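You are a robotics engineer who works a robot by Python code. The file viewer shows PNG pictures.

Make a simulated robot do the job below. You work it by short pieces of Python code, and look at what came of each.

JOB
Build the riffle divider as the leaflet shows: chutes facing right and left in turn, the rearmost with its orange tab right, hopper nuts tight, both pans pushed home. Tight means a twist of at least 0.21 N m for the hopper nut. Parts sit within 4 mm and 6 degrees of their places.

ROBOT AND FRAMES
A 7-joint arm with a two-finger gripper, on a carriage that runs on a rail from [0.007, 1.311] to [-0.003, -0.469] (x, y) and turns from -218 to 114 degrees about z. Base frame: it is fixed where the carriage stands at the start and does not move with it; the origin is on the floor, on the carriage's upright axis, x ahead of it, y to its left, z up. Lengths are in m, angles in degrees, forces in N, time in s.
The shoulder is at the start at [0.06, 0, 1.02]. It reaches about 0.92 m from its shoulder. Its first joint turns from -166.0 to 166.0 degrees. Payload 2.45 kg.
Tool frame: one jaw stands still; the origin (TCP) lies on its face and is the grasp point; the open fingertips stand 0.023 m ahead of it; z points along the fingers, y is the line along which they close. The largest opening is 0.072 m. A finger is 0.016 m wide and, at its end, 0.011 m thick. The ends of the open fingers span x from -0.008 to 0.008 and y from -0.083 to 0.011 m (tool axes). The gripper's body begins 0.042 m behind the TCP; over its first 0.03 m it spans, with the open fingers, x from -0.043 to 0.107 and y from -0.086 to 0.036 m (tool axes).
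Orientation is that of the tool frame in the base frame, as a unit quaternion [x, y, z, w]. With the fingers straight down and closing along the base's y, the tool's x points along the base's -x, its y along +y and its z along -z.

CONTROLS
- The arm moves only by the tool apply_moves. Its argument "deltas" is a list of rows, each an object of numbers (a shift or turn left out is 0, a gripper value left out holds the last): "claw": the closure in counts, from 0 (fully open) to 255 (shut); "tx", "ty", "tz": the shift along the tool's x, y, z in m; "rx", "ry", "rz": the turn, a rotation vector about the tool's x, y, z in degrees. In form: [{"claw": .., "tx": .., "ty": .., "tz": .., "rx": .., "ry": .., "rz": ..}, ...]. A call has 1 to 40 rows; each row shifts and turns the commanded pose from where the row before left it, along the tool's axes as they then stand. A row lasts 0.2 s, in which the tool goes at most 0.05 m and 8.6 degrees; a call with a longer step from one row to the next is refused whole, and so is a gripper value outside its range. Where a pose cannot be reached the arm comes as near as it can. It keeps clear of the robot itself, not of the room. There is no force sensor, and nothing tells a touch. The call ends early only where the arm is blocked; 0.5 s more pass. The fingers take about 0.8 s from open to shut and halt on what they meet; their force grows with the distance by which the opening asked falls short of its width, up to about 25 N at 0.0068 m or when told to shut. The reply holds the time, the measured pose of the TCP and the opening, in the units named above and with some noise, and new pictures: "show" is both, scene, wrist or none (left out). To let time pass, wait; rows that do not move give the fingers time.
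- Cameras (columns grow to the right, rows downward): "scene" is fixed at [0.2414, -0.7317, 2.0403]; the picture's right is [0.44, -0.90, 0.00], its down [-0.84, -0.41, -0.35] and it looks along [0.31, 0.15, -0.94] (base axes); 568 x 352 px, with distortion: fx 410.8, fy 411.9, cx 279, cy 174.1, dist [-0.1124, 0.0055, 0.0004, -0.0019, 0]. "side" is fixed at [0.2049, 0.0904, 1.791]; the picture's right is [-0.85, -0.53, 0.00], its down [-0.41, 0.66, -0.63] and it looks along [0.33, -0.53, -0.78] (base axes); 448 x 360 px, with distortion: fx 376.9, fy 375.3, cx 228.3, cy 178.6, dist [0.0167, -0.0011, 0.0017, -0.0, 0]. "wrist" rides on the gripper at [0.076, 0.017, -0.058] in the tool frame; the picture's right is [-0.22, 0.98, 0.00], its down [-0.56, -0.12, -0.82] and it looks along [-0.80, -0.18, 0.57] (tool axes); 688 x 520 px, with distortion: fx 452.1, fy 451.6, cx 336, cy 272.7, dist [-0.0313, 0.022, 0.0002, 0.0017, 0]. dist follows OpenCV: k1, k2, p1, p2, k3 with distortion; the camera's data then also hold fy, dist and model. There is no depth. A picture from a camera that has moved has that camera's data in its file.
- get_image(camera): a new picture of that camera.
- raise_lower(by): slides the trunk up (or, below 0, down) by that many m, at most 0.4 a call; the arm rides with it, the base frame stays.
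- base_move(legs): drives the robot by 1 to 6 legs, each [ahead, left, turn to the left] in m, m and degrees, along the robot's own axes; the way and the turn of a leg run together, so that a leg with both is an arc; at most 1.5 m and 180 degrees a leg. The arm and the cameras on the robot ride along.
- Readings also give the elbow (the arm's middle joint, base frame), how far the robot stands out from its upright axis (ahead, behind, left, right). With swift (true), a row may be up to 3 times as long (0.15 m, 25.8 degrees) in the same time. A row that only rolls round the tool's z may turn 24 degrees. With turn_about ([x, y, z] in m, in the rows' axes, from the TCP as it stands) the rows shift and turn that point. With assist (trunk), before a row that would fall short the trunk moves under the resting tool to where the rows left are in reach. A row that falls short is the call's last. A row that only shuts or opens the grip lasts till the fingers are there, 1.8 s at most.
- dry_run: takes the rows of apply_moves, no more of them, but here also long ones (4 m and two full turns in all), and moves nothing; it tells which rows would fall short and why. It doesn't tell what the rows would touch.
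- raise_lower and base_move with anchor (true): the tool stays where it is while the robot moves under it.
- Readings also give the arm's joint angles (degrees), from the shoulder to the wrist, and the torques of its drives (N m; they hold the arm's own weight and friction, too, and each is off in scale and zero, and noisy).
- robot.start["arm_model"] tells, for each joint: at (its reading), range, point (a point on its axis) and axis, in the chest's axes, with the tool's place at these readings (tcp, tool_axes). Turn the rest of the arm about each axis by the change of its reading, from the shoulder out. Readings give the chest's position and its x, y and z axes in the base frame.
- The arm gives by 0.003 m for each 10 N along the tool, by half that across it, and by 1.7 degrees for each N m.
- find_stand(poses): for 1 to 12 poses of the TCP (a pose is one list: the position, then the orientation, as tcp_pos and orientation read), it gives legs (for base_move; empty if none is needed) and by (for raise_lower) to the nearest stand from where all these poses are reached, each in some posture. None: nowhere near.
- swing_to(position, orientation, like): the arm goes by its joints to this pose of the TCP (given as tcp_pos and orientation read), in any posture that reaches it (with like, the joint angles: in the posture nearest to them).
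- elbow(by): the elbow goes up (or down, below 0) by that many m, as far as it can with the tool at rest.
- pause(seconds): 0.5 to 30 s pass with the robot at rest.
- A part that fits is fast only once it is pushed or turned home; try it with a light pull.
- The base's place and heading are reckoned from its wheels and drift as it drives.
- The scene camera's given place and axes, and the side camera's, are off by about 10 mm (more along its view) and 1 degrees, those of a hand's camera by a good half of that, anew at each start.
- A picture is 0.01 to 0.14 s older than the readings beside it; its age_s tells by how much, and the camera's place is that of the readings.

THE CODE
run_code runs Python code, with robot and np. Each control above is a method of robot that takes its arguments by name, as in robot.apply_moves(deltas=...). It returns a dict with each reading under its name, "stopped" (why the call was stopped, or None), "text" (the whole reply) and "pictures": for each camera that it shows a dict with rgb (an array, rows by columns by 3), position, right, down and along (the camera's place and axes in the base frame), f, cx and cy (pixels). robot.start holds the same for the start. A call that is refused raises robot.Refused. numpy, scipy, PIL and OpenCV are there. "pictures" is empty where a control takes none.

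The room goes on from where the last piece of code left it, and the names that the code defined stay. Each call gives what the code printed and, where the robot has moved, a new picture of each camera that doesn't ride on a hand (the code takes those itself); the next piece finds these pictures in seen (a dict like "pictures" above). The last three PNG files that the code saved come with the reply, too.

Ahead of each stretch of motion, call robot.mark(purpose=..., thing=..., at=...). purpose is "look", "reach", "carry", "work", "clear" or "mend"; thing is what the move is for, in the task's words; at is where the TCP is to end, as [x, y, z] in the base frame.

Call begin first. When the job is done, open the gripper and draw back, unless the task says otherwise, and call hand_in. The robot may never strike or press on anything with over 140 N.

Request:
begin()

```text
The code runs in /workdir/runs/start0.
time: 0.0
tcp_pos: [0.1379, -0.403, 1.1966]
orientation: [0.0, 1.0, -0.001, 0.0]
grip_width: 0.0718
joint angles: [105.3, 7.8, 29.9, 96.9, -31.0, 91.1, -101.7]
joint torques: [-1.52, -12.12, 0.37, -7.4, 0.11, -0.06, -0.28]
elbow: [0.0558, -0.0891, 1.4205]
trunk travel left (down, up): [-0.503, 0.087]
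robot x, y, heading: [-0.0005, 0.0019, 0.1]
stands out: [0.218, 0.228, 1.521, 0.68]
chest position: [-0.001, -0.0005, 1.0201]
chest axes: [[1.0, 0.0, 0.0], [0.0, 1.0, 0.0], [0.0, 0.0, 1.0]]
at 0 s; pictures: scene, side
```

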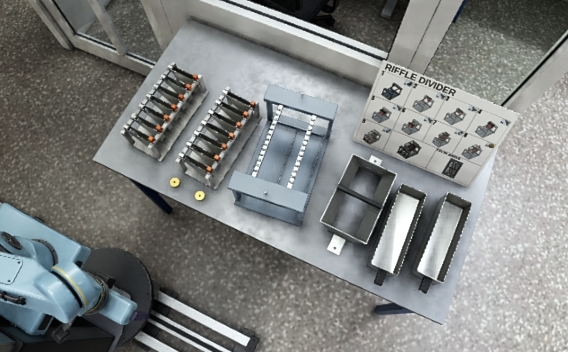

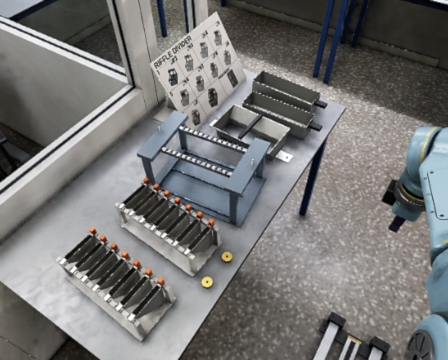

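```python
import os, json
from PIL import Image
print(os.getcwd(), os.listdir('.'))
s=robot.start
for k,v in s.items():
    if k!='pictures': print(k, v)
for c,p in s['pictures'].items():
    print(c,{k:(v if k!='rgb' else v.shape) for k,v in p.items()})
def save(rgb,name,scale=1,crop=None):
    im=Image.fromarray(np.asarray(rgb).astype(np.uint8))
    if crop: im=im.crop(crop)
    if scale!=1: im=im.resize((int(im.width*scale),int(im.height*scale)),Image.LANCZOS)
    im.save(name)
save(s['pictures']['scene']['rgb'],'a.png',3,(80,10,540,340))
save(s['pictures']['side']['rgb'],'b.png',3,(0,0,360,360))
r=robot.get_image(camera='wrist')
print(r['text'])
save(r['pictures']['wrist']['rgb'],'c.png')
```

```text
/workdir/runs/start0 ['now.json', '.link', '.new', '.mark', '.shown', 'printed.txt', 'pics']
stopped None
text time: 0.0
tcp_pos: [0.1379, -0.403, 1.1966]
orientation: [0.0, 1.0, -0.001, 0.0]
grip_width: 0.0718
joint angles: [105.3, 7.8, 29.9, 96.9, -31.0, 91.1, -101.7]
joint torques: [-1.52, -12.12, 0.37, -7.4, 0.11, -0.06, -0.28]
elbow: [0.0558, -0.0891, 1.4205]
trunk travel left (down, up): [-0.503, 0.087]
robot x, y, heading: [-0.0005, 0.0019, 0.1]
stands out: [0.218, 0.228, 1.521, 0.68]
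chest position: [-0.001, -0.0005, 1.0201]
chest axes: [[1.0, 0.0, 0.0], [0.0, 1.0, 0.0], [0.0, 0.0, 1.0]]
time 0.0
tcp_pos [0.1379, -0.403, 1.1966]
orientation [0.0, 1.0, -0.001, 0.0]
grip_width 0.0718
joint angles [105.3, 7.8, 29.9, 96.9, -31.0, 91.1, -101.7]
joint torques [-1.52, -12.12, 0.37, -7.4, 0.11, -0.06, -0.28]
elbow [0.0558, -0.0891, 1.4205]
trunk travel left (down, up) [-0.503, 0.087]
robot x, y, heading [-0.0005, 0.0019, 0.1]
stands out [0.218, 0.228, 1.521, 0.68]
chest position [-0.001, -0.0005, 1.0201]
chest axes [[1.0, 0.0, 0.0], [0.0, 1.0, 0.0], [0.0, 0.0, 1.0]]
arm_model {'at': [105.31, 7.78, 29.91, 96.92, -30.96, 91.07, -101.65], 'range': [[-164.0, 164.0], [-84.0, 118.0], [-147.0, 147.0], [2.0, 147.0], [-164.0, 164.0], [-164.0, 164.0], [-172.0, 172.0]], 'point': [[0.06, 0.0, -0.1684], [0.06, 0.0, 0.0], [0.0557, -0.0159, 0.1206], [0.0552, -0.0897, 0.3977], [0.0817, -0.1963, 0.4103], [0.1382, -0.4029, 0.3583], [0.1383, -0.4029, 0.2883]], 'axis': [[0.0, 0.0, -1.0], [0.9645, -0.264, 0.0], [-0.0357, -0.1305, 0.9908], [0.9665, 0.2477, 0.0675], [0.2567, -0.9373, -0.2358], [0.8482, -0.1757, -0.4997], [0.0005, -0.0003, -1.0]], 'slides': [False, False, False, False, False, False, False], 'tcp': [0.1383, -0.403, 0.1767], 'tool_axes': [[-1.0, 0.0007, -0.0005], [0.0007, 1.0, -0.0003], [0.0005, -0.0003, -1.0]]}
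scene {'position': array([ 0.2414, -0.7317,  2.0403]), 'right': array([ 0.441 , -0.8975,  0.    ]), 'down': array([-0.8414, -0.4134, -0.3481]), 'along': array([ 0.3124,  0.1535, -0.9375]), 'f': 410.8, 'cx': 279.0, 'cy': 174.1, 'fy': 411.9, 'dist': array([-0.1124,  0.0055,  0.0004, -0.0019,  0.    ]), 'model': 'radial', 'age_s': 0.041, 'rgb': (352, 568, 3)}
wrist {'position': array([ 0.0634, -0.3863,  1.2552]), 'right': array([ 0.2188,  0.9758, -0.001 ]), 'down': array([ 0.5578, -0.1242,  0.8206]), 'along': array([ 0.8006, -0.1801, -0.5715]), 'f': 452.1, 'cx': 336.0, 'cy': 272.7, 'fy': 451.6, 'dist': array([-0.0313,  0.022 ,  0.0002,  0.0017,  0.    ]), 'model': 'radial', 'age_s': 0.025, 'rgb': (520, 688, 3)}
side {'position': array([0.2049, 0.0904, 1.791 ]), 'right': array([-0.8496, -0.5274,  0.    ]), 'down': array([-0.411 ,  0.662 , -0.6268]), 'along': array([ 0.3306, -0.5325, -0.7792]), 'f': 376.9, 'cx': 228.3, 'cy': 178.6, 'fy': 375.3, 'dist': array([ 0.0167, -0.0011,  0.0017, -0.    ,  0.    ]), 'model': 'radial', 'age_s': 0.028, 'rgb': (360, 448, 3)}
taken
at 0 s; pictures: a.png, b.png, c.png
```

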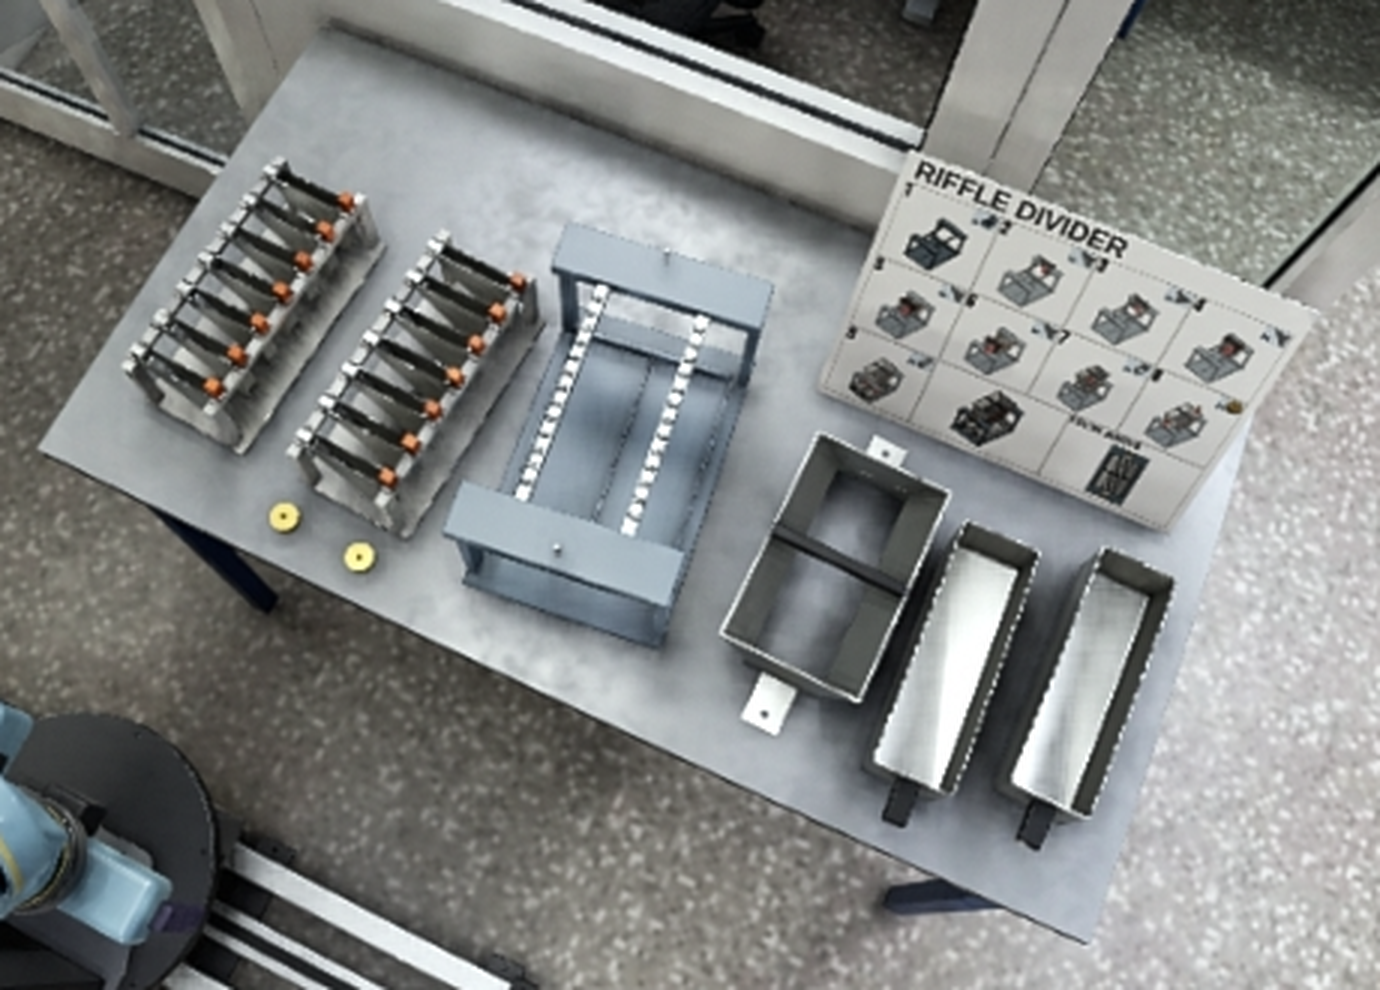

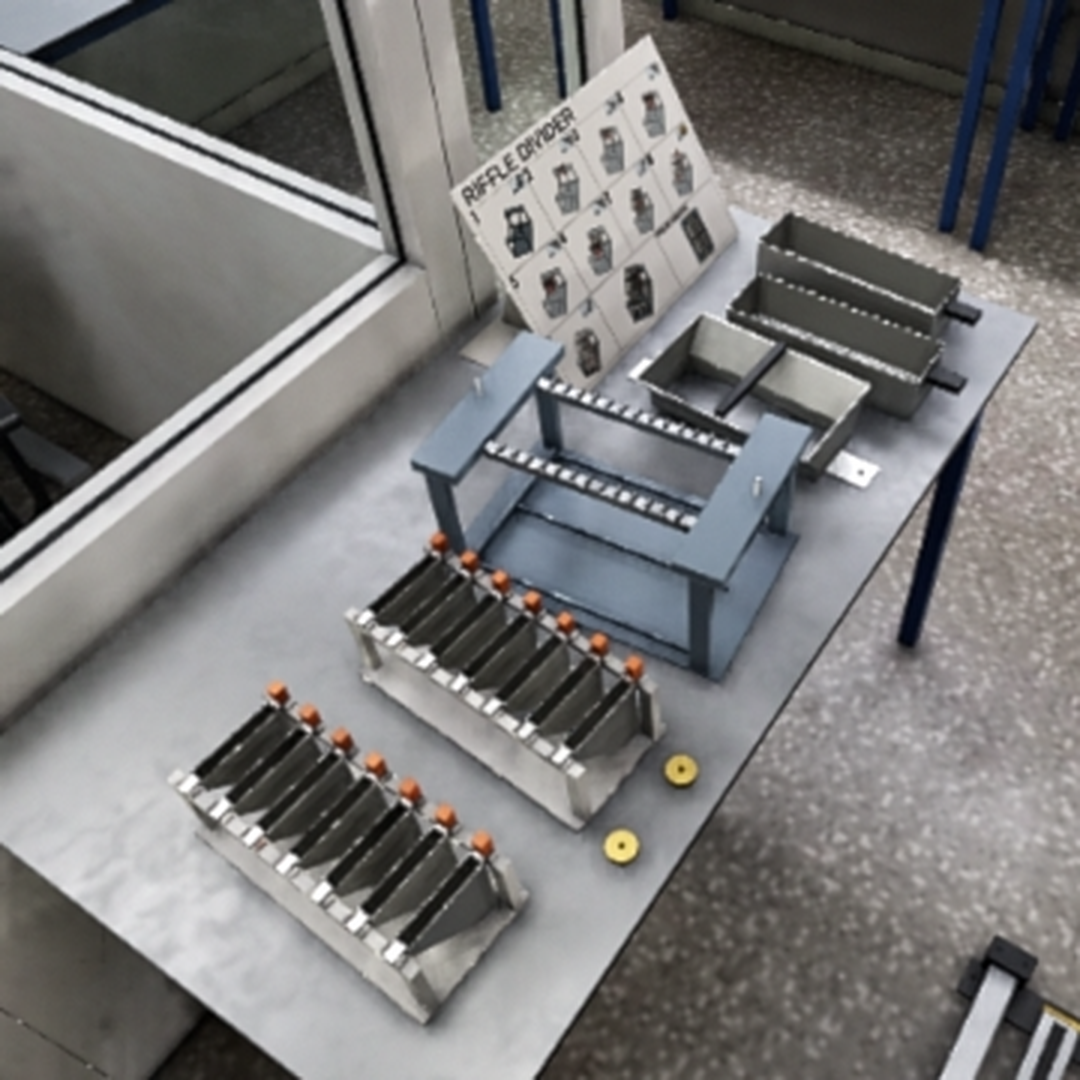

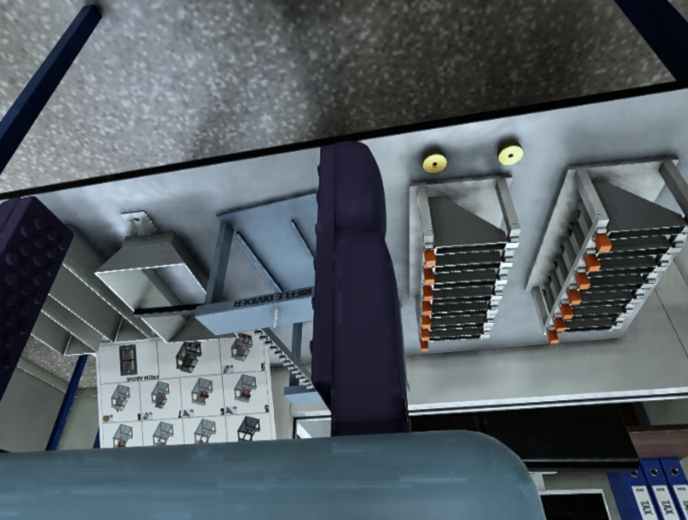

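```python
import cv2
def avg(cam,n=8):
    ims=[];
    for i in range(n):
        p=robot.get_image(camera=cam)['pictures'][cam]
        ims.append(p['rgb'].astype(np.float32))
    q=dict(p); q['rgb']=np.mean(ims,0)
    return q
S0=avg('scene',10); D0=avg('side',10); W0=avg('wrist',10)
save(S0['rgb'],'a.png',8,(345,50,525,195))
save(D0['rgb'],'b.png',8,(140,5,260,135))
save(W0['rgb'][::-1,::-1],'c.png',2)
```

```text
at 0 s; pictures: a.png, b.png, c.png
```

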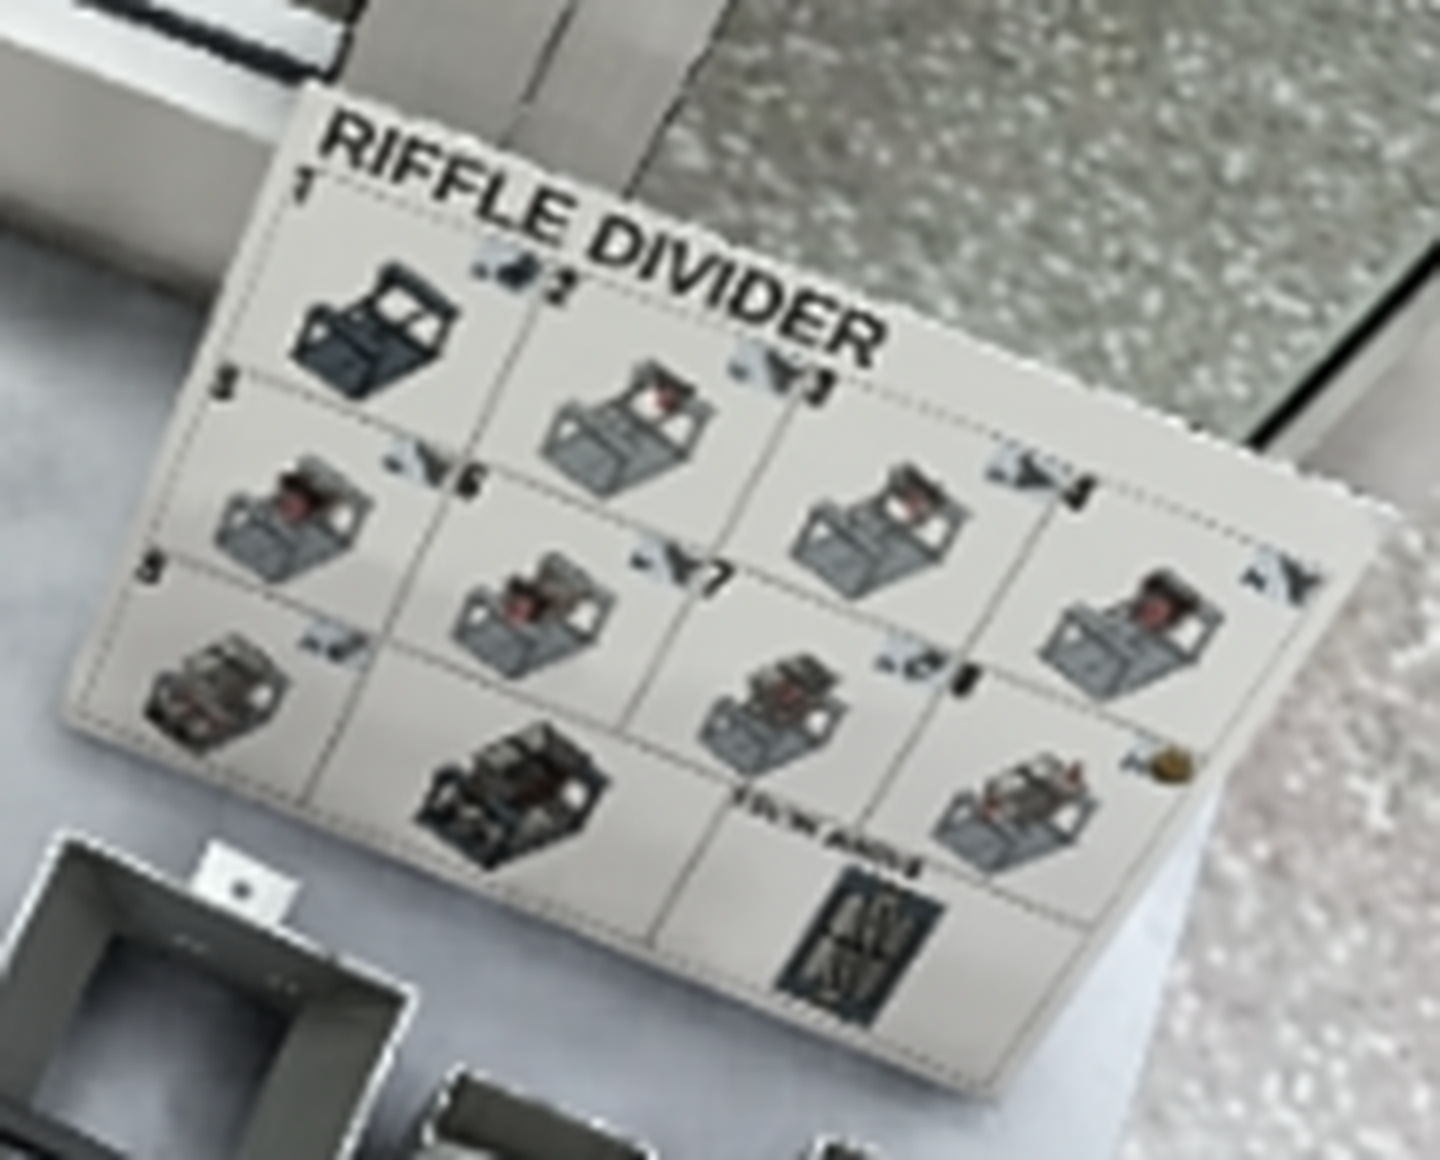

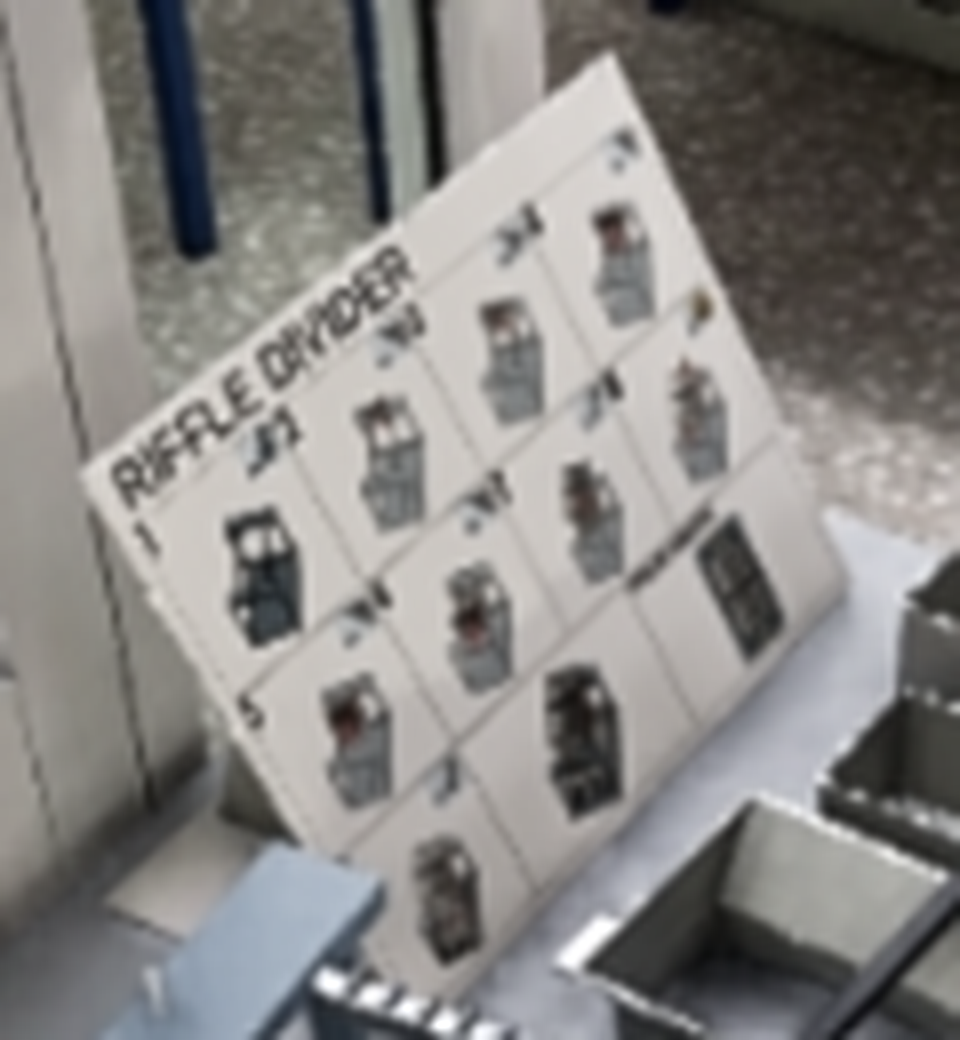

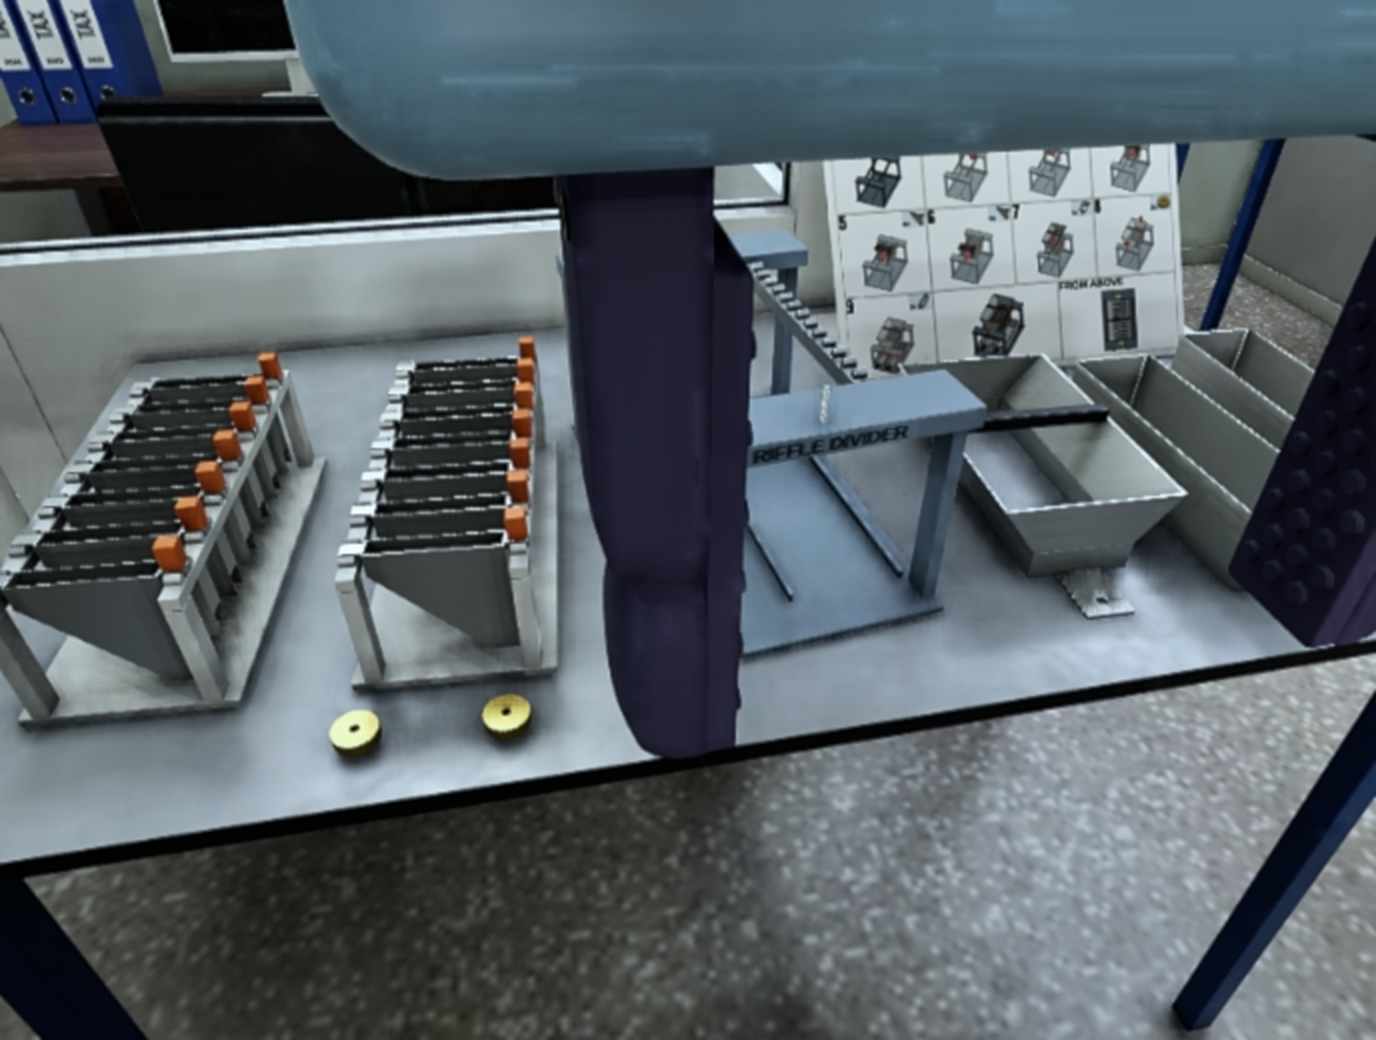

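```python
from scipy.spatial.transform import Rotation as Rot
from scipy.optimize import least_squares
from PIL import ImageDraw
np.set_printoptions(precision=4,suppress=True,linewidth=160)
def camR(c):
    R=np.array([c['right'],c['down'],c['along']]).T
    u,_,vt=np.linalg.svd(R); return u@vt
def K(c): return np.array([[c['f'],0,c['cx']],[0,c['fy'],c['cy']],[0,0,1.]])
def proj(c,P):
    P=np.atleast_2d(np.array(P,float)); X=(P-c['position'])@camR(c)
    x=X[:,0]/X[:,2]; y=X[:,1]/X[:,2]; k1,k2,p1,p2,k3=c['dist']; r2=x*x+y*y
    d=1+k1*r2+k2*r2*r2+k3*r2**3
    xd=x*d+2*p1*x*y+p2*(r2+2*x*x); yd=y*d+p1*(r2+2*y*y)+2*p2*x*y
    return np.stack([c['f']*xd+c['cx'],c['fy']*yd+c['cy']],1)
def ray(c,uv):
    n=cv2.undistortPointsIter(np.array(uv,float).reshape(-1,1,2),K(c),np.array(c['dist'],float),None,None,(3,50,1e-10)).reshape(-1,2)
    d=np.c_[n,np.ones(len(n))]@camR(c).T
    return d/np.linalg.norm(d,axis=1,keepdims=True)
def onz(c,uv,z):
    d=ray(c,uv); t=(z-c['position'][2])/d[:,2]; return c['position']+d*t[:,None]
def tri(obs):
    A=np.zeros((3,3)); b=np.zeros(3)
    for c,uv in obs:
        d=ray(c,uv)[0]; M=np.eye(3)-np.outer(d,d); A+=M; b+=M@c['position']
    P=np.linalg.solve(A,b)
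    return P,[np.round(proj(c,P)[0]-np.array(uv),1) for c,uv in obs]
def zoom(c,name,crop,scale,step=10,pts=None,flip=False,gamma=1.0,lines=None):
    rgb=c['rgb'] if isinstance(c,dict) else c
    rgb=255*(np.clip(rgb,0,255)/255.)**gamma
    x0,y0,x1,y1=crop
    im=Image.fromarray(rgb.astype(np.uint8)).crop(crop).resize((int((x1-x0)*scale),int((y1-y0)*scale)),Image.BICUBIC)
    if flip: im=im.rotate(180)
    d=ImageDraw.Draw(im)
    def T(u,v):
        a,b=(u-x0+.5)*scale,(v-y0+.5)*scale
        return (im.width-a,im.height-b) if flip else (a,b)
    if step:
        for u in range((x0//step+1)*step,x1,step):
            a,_=T(u,0); d.line([a,0,a,8],fill=(255,255,0)); d.text((a+2,8),str(u),fill=(255,255,0))
            for v in range((y0//step+1)*step,y1,step):
                a,b=T(u,v); d.ellipse([a-1,b-1,a+1,b+1],fill=(0,255,255))
        for v in range((y0//step+1)*step,y1,step):
            _,b=T(0,v); d.line([0,b,8,b],fill=(255,255,0)); d.text((10,b-5),str(v),fill=(255,255,0))
    if pts is not None:
        for u,v in pts:
            a,b=T(u,v); d.line([a-4,b,a+4,b],fill=(255,0,0)); d.line([a,b-4,a,b+4],fill=(255,0,0))
    if lines is not None:
        for L in lines:
            d.line([T(u,v) for u,v in L],fill=(0,255,0))
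    im.save(name)
zoom(S0,'a.png',(110,50,350,235),6)
zoom(D0,'b.png',(50,100,300,350),5)
zoom(W0,'c.png',(400,130,688,370),5,flip=True,gamma=0.8)
```

```text
at 0 s; pictures: a.png, b.png, c.png
```

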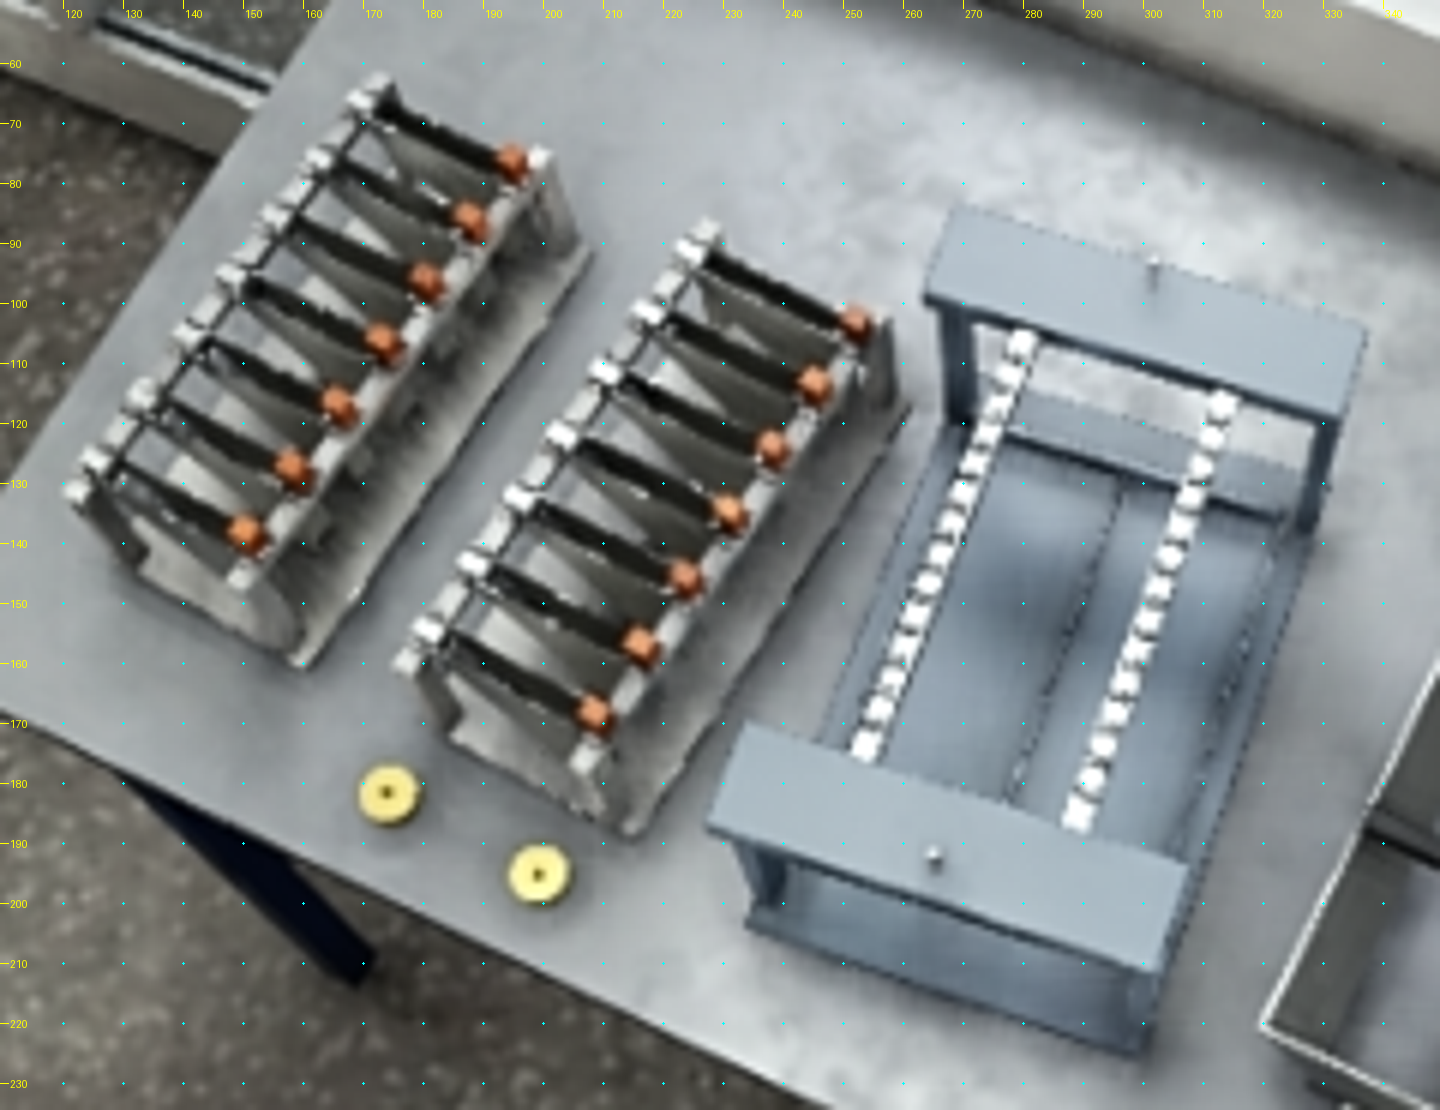

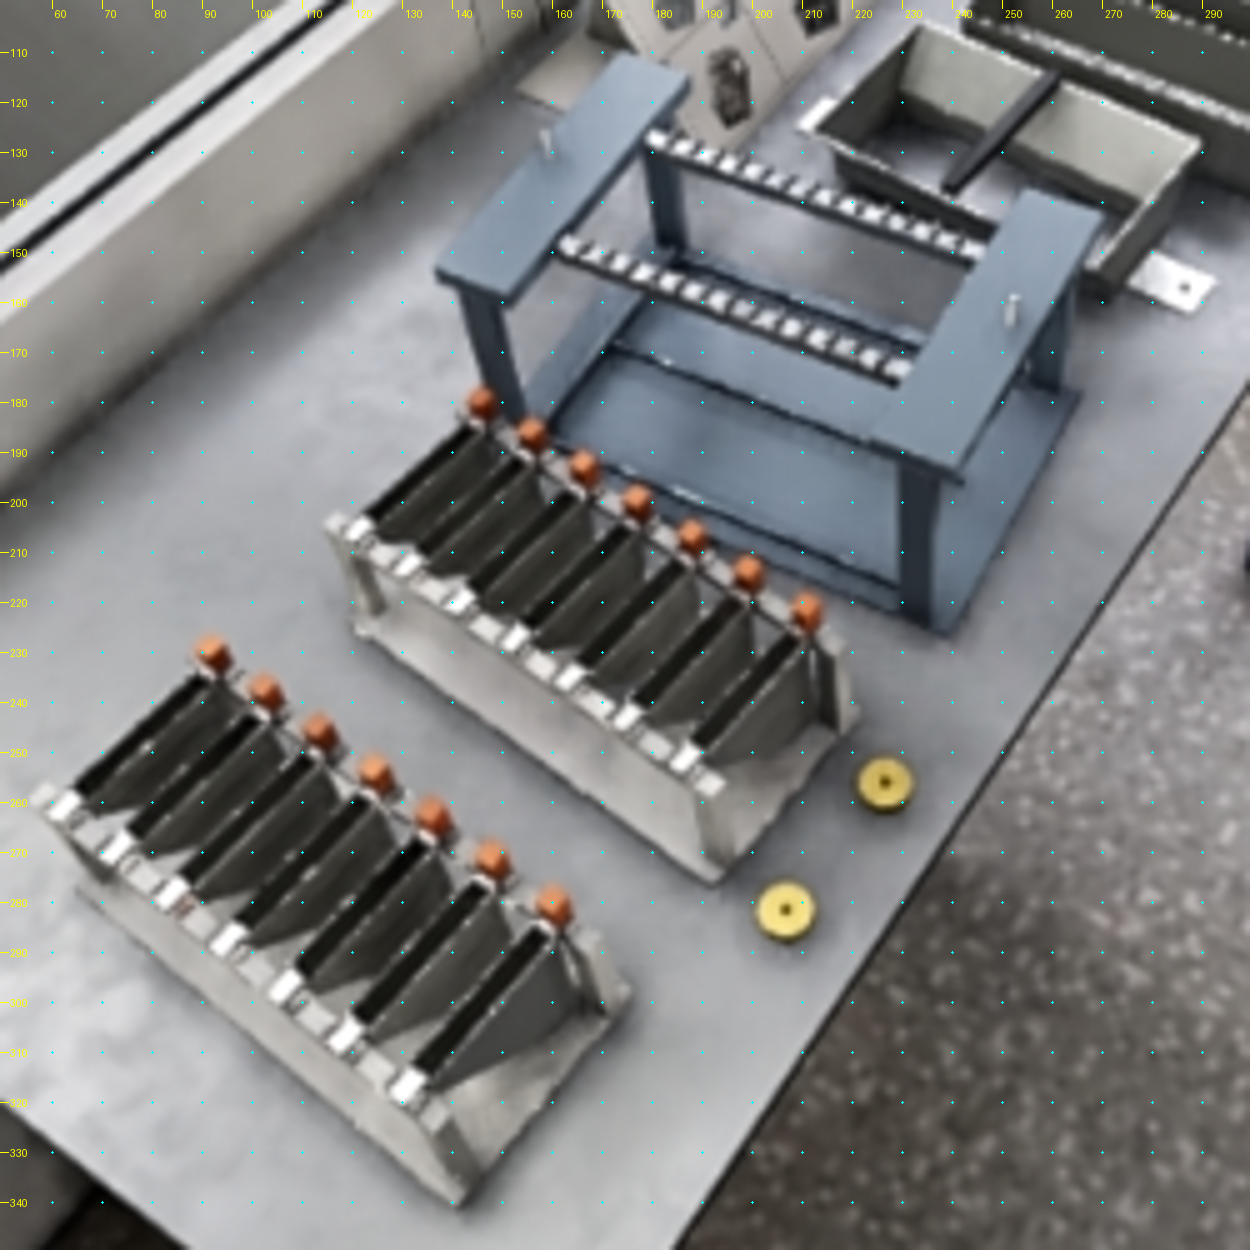

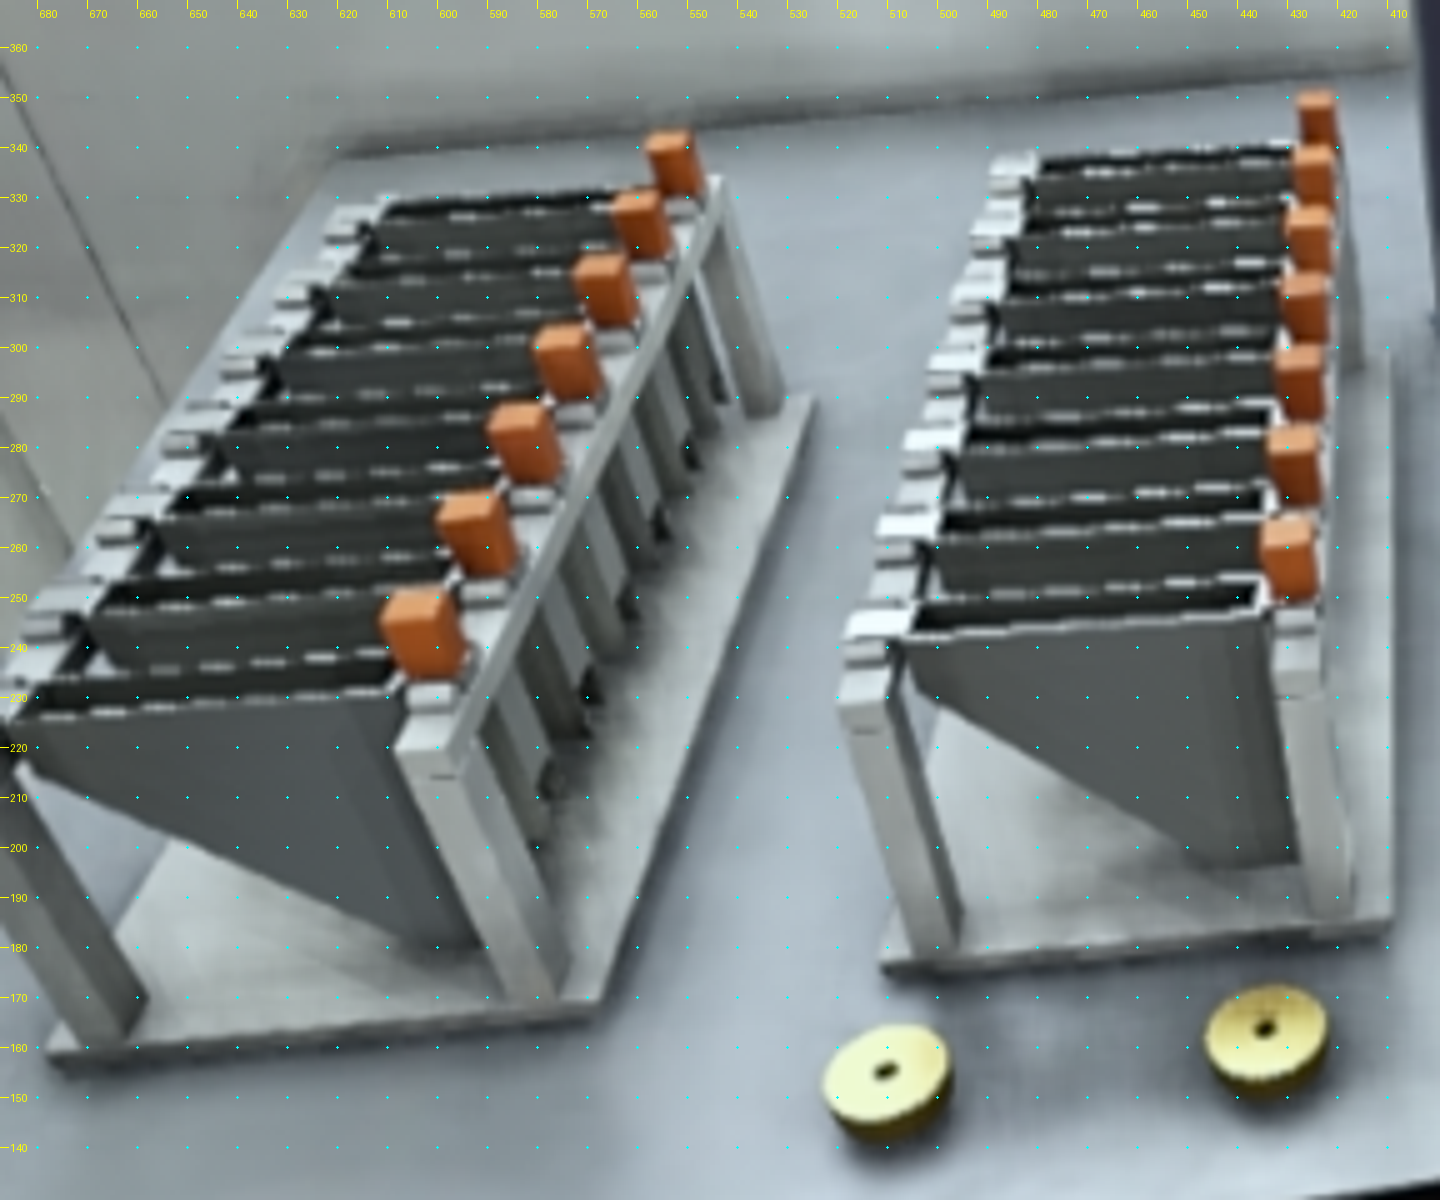

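```python
from scipy import ndimage as ndi
def orange(rgb):
    r,g,b=[rgb[...,i].astype(float) for i in range(3)]
    return np.clip((r-b)/(r+20),0,1)*((r-g)>0.22*r)*(r>60)
def blobs(m,th=0.35,minn=6):
    lab,n=ndi.label(m>th); out=[]
    for i in range(1,n+1):
        w=(lab==i)*m
        if (lab==i).sum()>=minn:
            cy,cx=ndi.center_of_mass(w); out.append((round(cx,2),round(cy,2),int((lab==i).sum())))
    return out
bs=blobs(orange(S0['rgb'])); bd=blobs(orange(D0['rgb'])); bw=blobs(orange(W0['rgb']))
print(bs);print(bd);print(bw)
pts={'nutL':[(S0,(173.9,181.5)),(D0,(206.7,281.4)),(W0,(510.3,155.3))],
'nutR':[(S0,(199.1,195.1)),(D0,(226.5,255.9)),(W0,(434.5,163.7))],
'fFL':[(S0,(227.3,186.5)),(D0,(240.5,193.5))],
'fFR':[(S0,(303,211)),(D0,(270,142.5)),(W0,(194.5,316.5))],
'fFRin':[(S0,(307.5,193.5)),(D0,(255,137.5)),(W0,(213.5,334.5))],
'fFLin':[(S0,(233.5,169.5)),(D0,(223.5,186.5))],
'fBL':[(S0,(268.5,83.5)),(D0,(137,153))],
'fBLin':[(S0,(263.5,98.5)),(D0,(151,158.5))],
'fBR':[(S0,(337.3,104)),(D0,(175,110.5))],
'fBRin':[(S0,(333,119)),(D0,(187,115))],
'studF':[(S0,(265,191.8)),(D0,(252.3,159)),(W0,(274,325.5))],
'studB':[(S0,(301.8,93)),(D0,(158.3,126))],
'baseFR':[(S0,(299.5,225)),(D0,(265.5,178.5)),(W0,(216,216))],
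'baseFL':[(S0,(233.5,203)),(D0,(239,226.5))],
}
for k,o in pts.items(): print(k,*tri(o))
```

```text
[(np.float64(194.93), np.float64(77.03), 22), (np.float64(188.04), np.float64(86.29), 30), (np.float64(180.76), np.float64(96.47), 26), (np.float64(173.57), np.float64(106.34), 29), (np.float64(252.32), np.float64(103.86), 8), (np.float64(245.31), np.float64(114.04), 25), (np.float64(165.93), np.float64(117.07), 34), (np.float64(238.07), np.float64(124.4), 21), (np.float64(158.45), np.float64(127.95), 31), (np.float64(231.21), np.float64(135.34), 20), (np.float64(150.7), np.float64(138.66), 35), (np.float64(223.89), np.float64(146.22), 25), (np.float64(216.21), np.float64(157.07), 30), (np.float64(208.77), np.float64(168.86), 31)]
[(np.float64(146.11), np.float64(180.2), 25), (np.float64(156.05), np.float64(186.47), 24), (np.float64(166.57), np.float64(193.76), 29), (np.float64(177.14), np.float64(200.26), 22), (np.float64(188.13), np.float64(207.48), 27), (np.float64(199.48), np.float64(214.21), 32), (np.float64(211.02), np.float64(222.35), 33), (np.float64(92.44), np.float64(230.57), 26), (np.float64(103.05), np.float64(238.52), 28), (np.float64(113.68), np.float64(246.39), 27), (np.float64(125.02), np.float64(254.85), 32), (np.float64(136.49), np.float64(263.17), 35), (np.float64(148.37), np.float64(272.12), 34), (np.float64(160.58), np.float64(281.13), 34)]
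[(np.float64(602.76), np.float64(242.15), 249), (np.float64(429.75), np.float64(256.89), 154), (np.float64(591.7), np.float64(263.01), 205), (np.float64(426.3), np.float64(308.42), 645), (np.float64(582.44), np.float64(281.01), 191), (np.float64(574.18), np.float64(297.14), 169), (np.float64(559.96), np.float64(322.92), 390)]
nutL [ 0.4822 -0.2461  0.8082] [array([1.9, 0.6]), array([ 0.4, -1.4]), array([ 8. , -2.3])]
nutR [ 0.4775 -0.3407  0.8071] [array([1.6, 1. ]), array([ 0.3, -1.4]), array([ 7.1, -1.7])]
fFL [ 0.5007 -0.4449  0.9687] [array([-0.3,  0.8]), array([-0.8, -0.4])]
fFR [ 0.5248 -0.6668  0.9678] [array([0.8, 3.3]), array([ 0.1, -2. ]), array([ 8.6, -0.4])]
fFRin [ 0.5728 -0.6593  0.9712] [array([1.3, 4. ]), array([ 0.2, -2.1]), array([10., -0.])]
fFLin [ 0.5508 -0.4379  0.9735] [array([-0.3,  0.8]), array([-0.8, -0.4])]
fBL [ 0.8327 -0.4046  0.9825] [array([-0.5,  2.2]), array([-2. , -1.3])]
fBLin [ 0.7853 -0.4122  0.9771] [array([-0.3,  1.5]), array([-1.3, -0.8])]
fBR [ 0.8582 -0.6178  0.979 ] [array([-0.8,  3.3]), array([-2.5, -1.8])]
fBRin [ 0.8131 -0.6248  0.9731] [array([-0.6,  2.4]), array([-1.8, -1.3])]
studF [ 0.5239 -0.556   0.9947] [array([1.6, 2.5]), array([ 0.6, -1.4]), array([8.8, 0.1])]
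studB [ 0.8355 -0.5124  1.0027] [array([-0.5,  2.2]), array([-1.8, -1.3])]
baseFR [ 0.5256 -0.6651  0.794 ] [array([0.7, 3.3]), array([-0.2, -1.9]), array([7.7, 0.1])]
baseFL [ 0.5014 -0.4436  0.8005] [array([-0.4,  1. ]), array([-1. , -0.5])]
at 0 s; pictures: none, as the robot has not moved
```

```python
def pose(r): return np.array(r['tcp_pos'],float), Rot.from_quat(r['orientation']).as_matrix()
p0,R0=pose(robot.start)
print(R0.T@(W0['position']-p0), R0.T@camR(W0))
def box(x0,x1,y0,y1,z0,z1):
    c=lambda i,j,k:[(x0,x1)[i],(y0,y1)[j],(z0,z1)[k]]
    E=[]
    for a in (0,1):
        for b in (0,1):
            E+= [[c(0,a,b),c(1,a,b)],[c(a,0,b),c(a,1,b)],[c(a,b,0),c(a,b,1)]]
    return np.array(E)
def wl(c,E,p=np.zeros(3),R=np.eye(3)):
    out=[]
    for e in E:
        P=np.linspace(e[0],e[1],6)@R.T+p
        out.append(proj(c,P))
    return out
L=wl(W0,box(-.008,.008,0,.011,-.04,.023),p0,R0)+wl(W0,box(-.008,.008,-.083,-.072,-.04,.023),p0,R0)
zoom(W0,'a.png',(0,100,440,470),3,step=20,lines=L,gamma=0.55)
zoom(W0,'b.png',(80,190,330,460),5,step=10,flip=True,gamma=0.9)
zoom(S0,'c.png',(310,140,490,310),7)
print(os.listdir('pics'))
```

```text
[ 0.0745  0.0166 -0.0586] [[-0.2188 -0.5578 -0.8006]
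 [ 0.9758 -0.1259 -0.179 ]
 [-0.0009 -0.8204  0.5718]]
['024_wrist.json', '001_scene.png', '019_side.png', '014_side.png', '029_wrist.png', '032_wrist.json', '009_scene.png', '000_scene.png', '010_scene.png', '011_scene.png', '006_scene.png', '009_scene.json', '018_side.png', '007_scene.png', '015_side.png', '011_scene.json', '022_side.json', '017_side.png', '015_side.json', '000_wrist.json', '000_scene.json', '020_side.png', '029_wrist.json', '025_wrist.json', '020_side.json', '013_side.json', '032_wrist.png', '001_side.png', '001_side.json', '005_scene.png', '027_wrist.json', '016_side.json', '005_scene.json', '003_scene.json', '003_scene.png', '000_wrist.png', '021_side.json', '031_wrist.png', '002_wrist.png', '021_side.png', '025_wrist.png', '023_wrist.json', '022_side.png', '027_wrist.png', '023_wrist.png', '006_scene.json', '016_side.png', '030_wrist.json', '026_wrist.json', '018_side.json', '007_scene.json', '002_wrist.json', '026_wrist.png', '028_wrist.json', '008_scene.png', '028_wrist.png', '017_side.json', '014_side.json', '031_wrist.json', '004_scene.json', '010_scene.json', '024_wrist.png', '012_scene.png', '000_side.json', '004_scene.png', '030_wrist.png', '019_side.json', '008_scene.json', '013_side.png', '001_scene.json', '000_side.png', '012_scene.json']
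at 0 s; pictures: a.png, b.png, c.png
```

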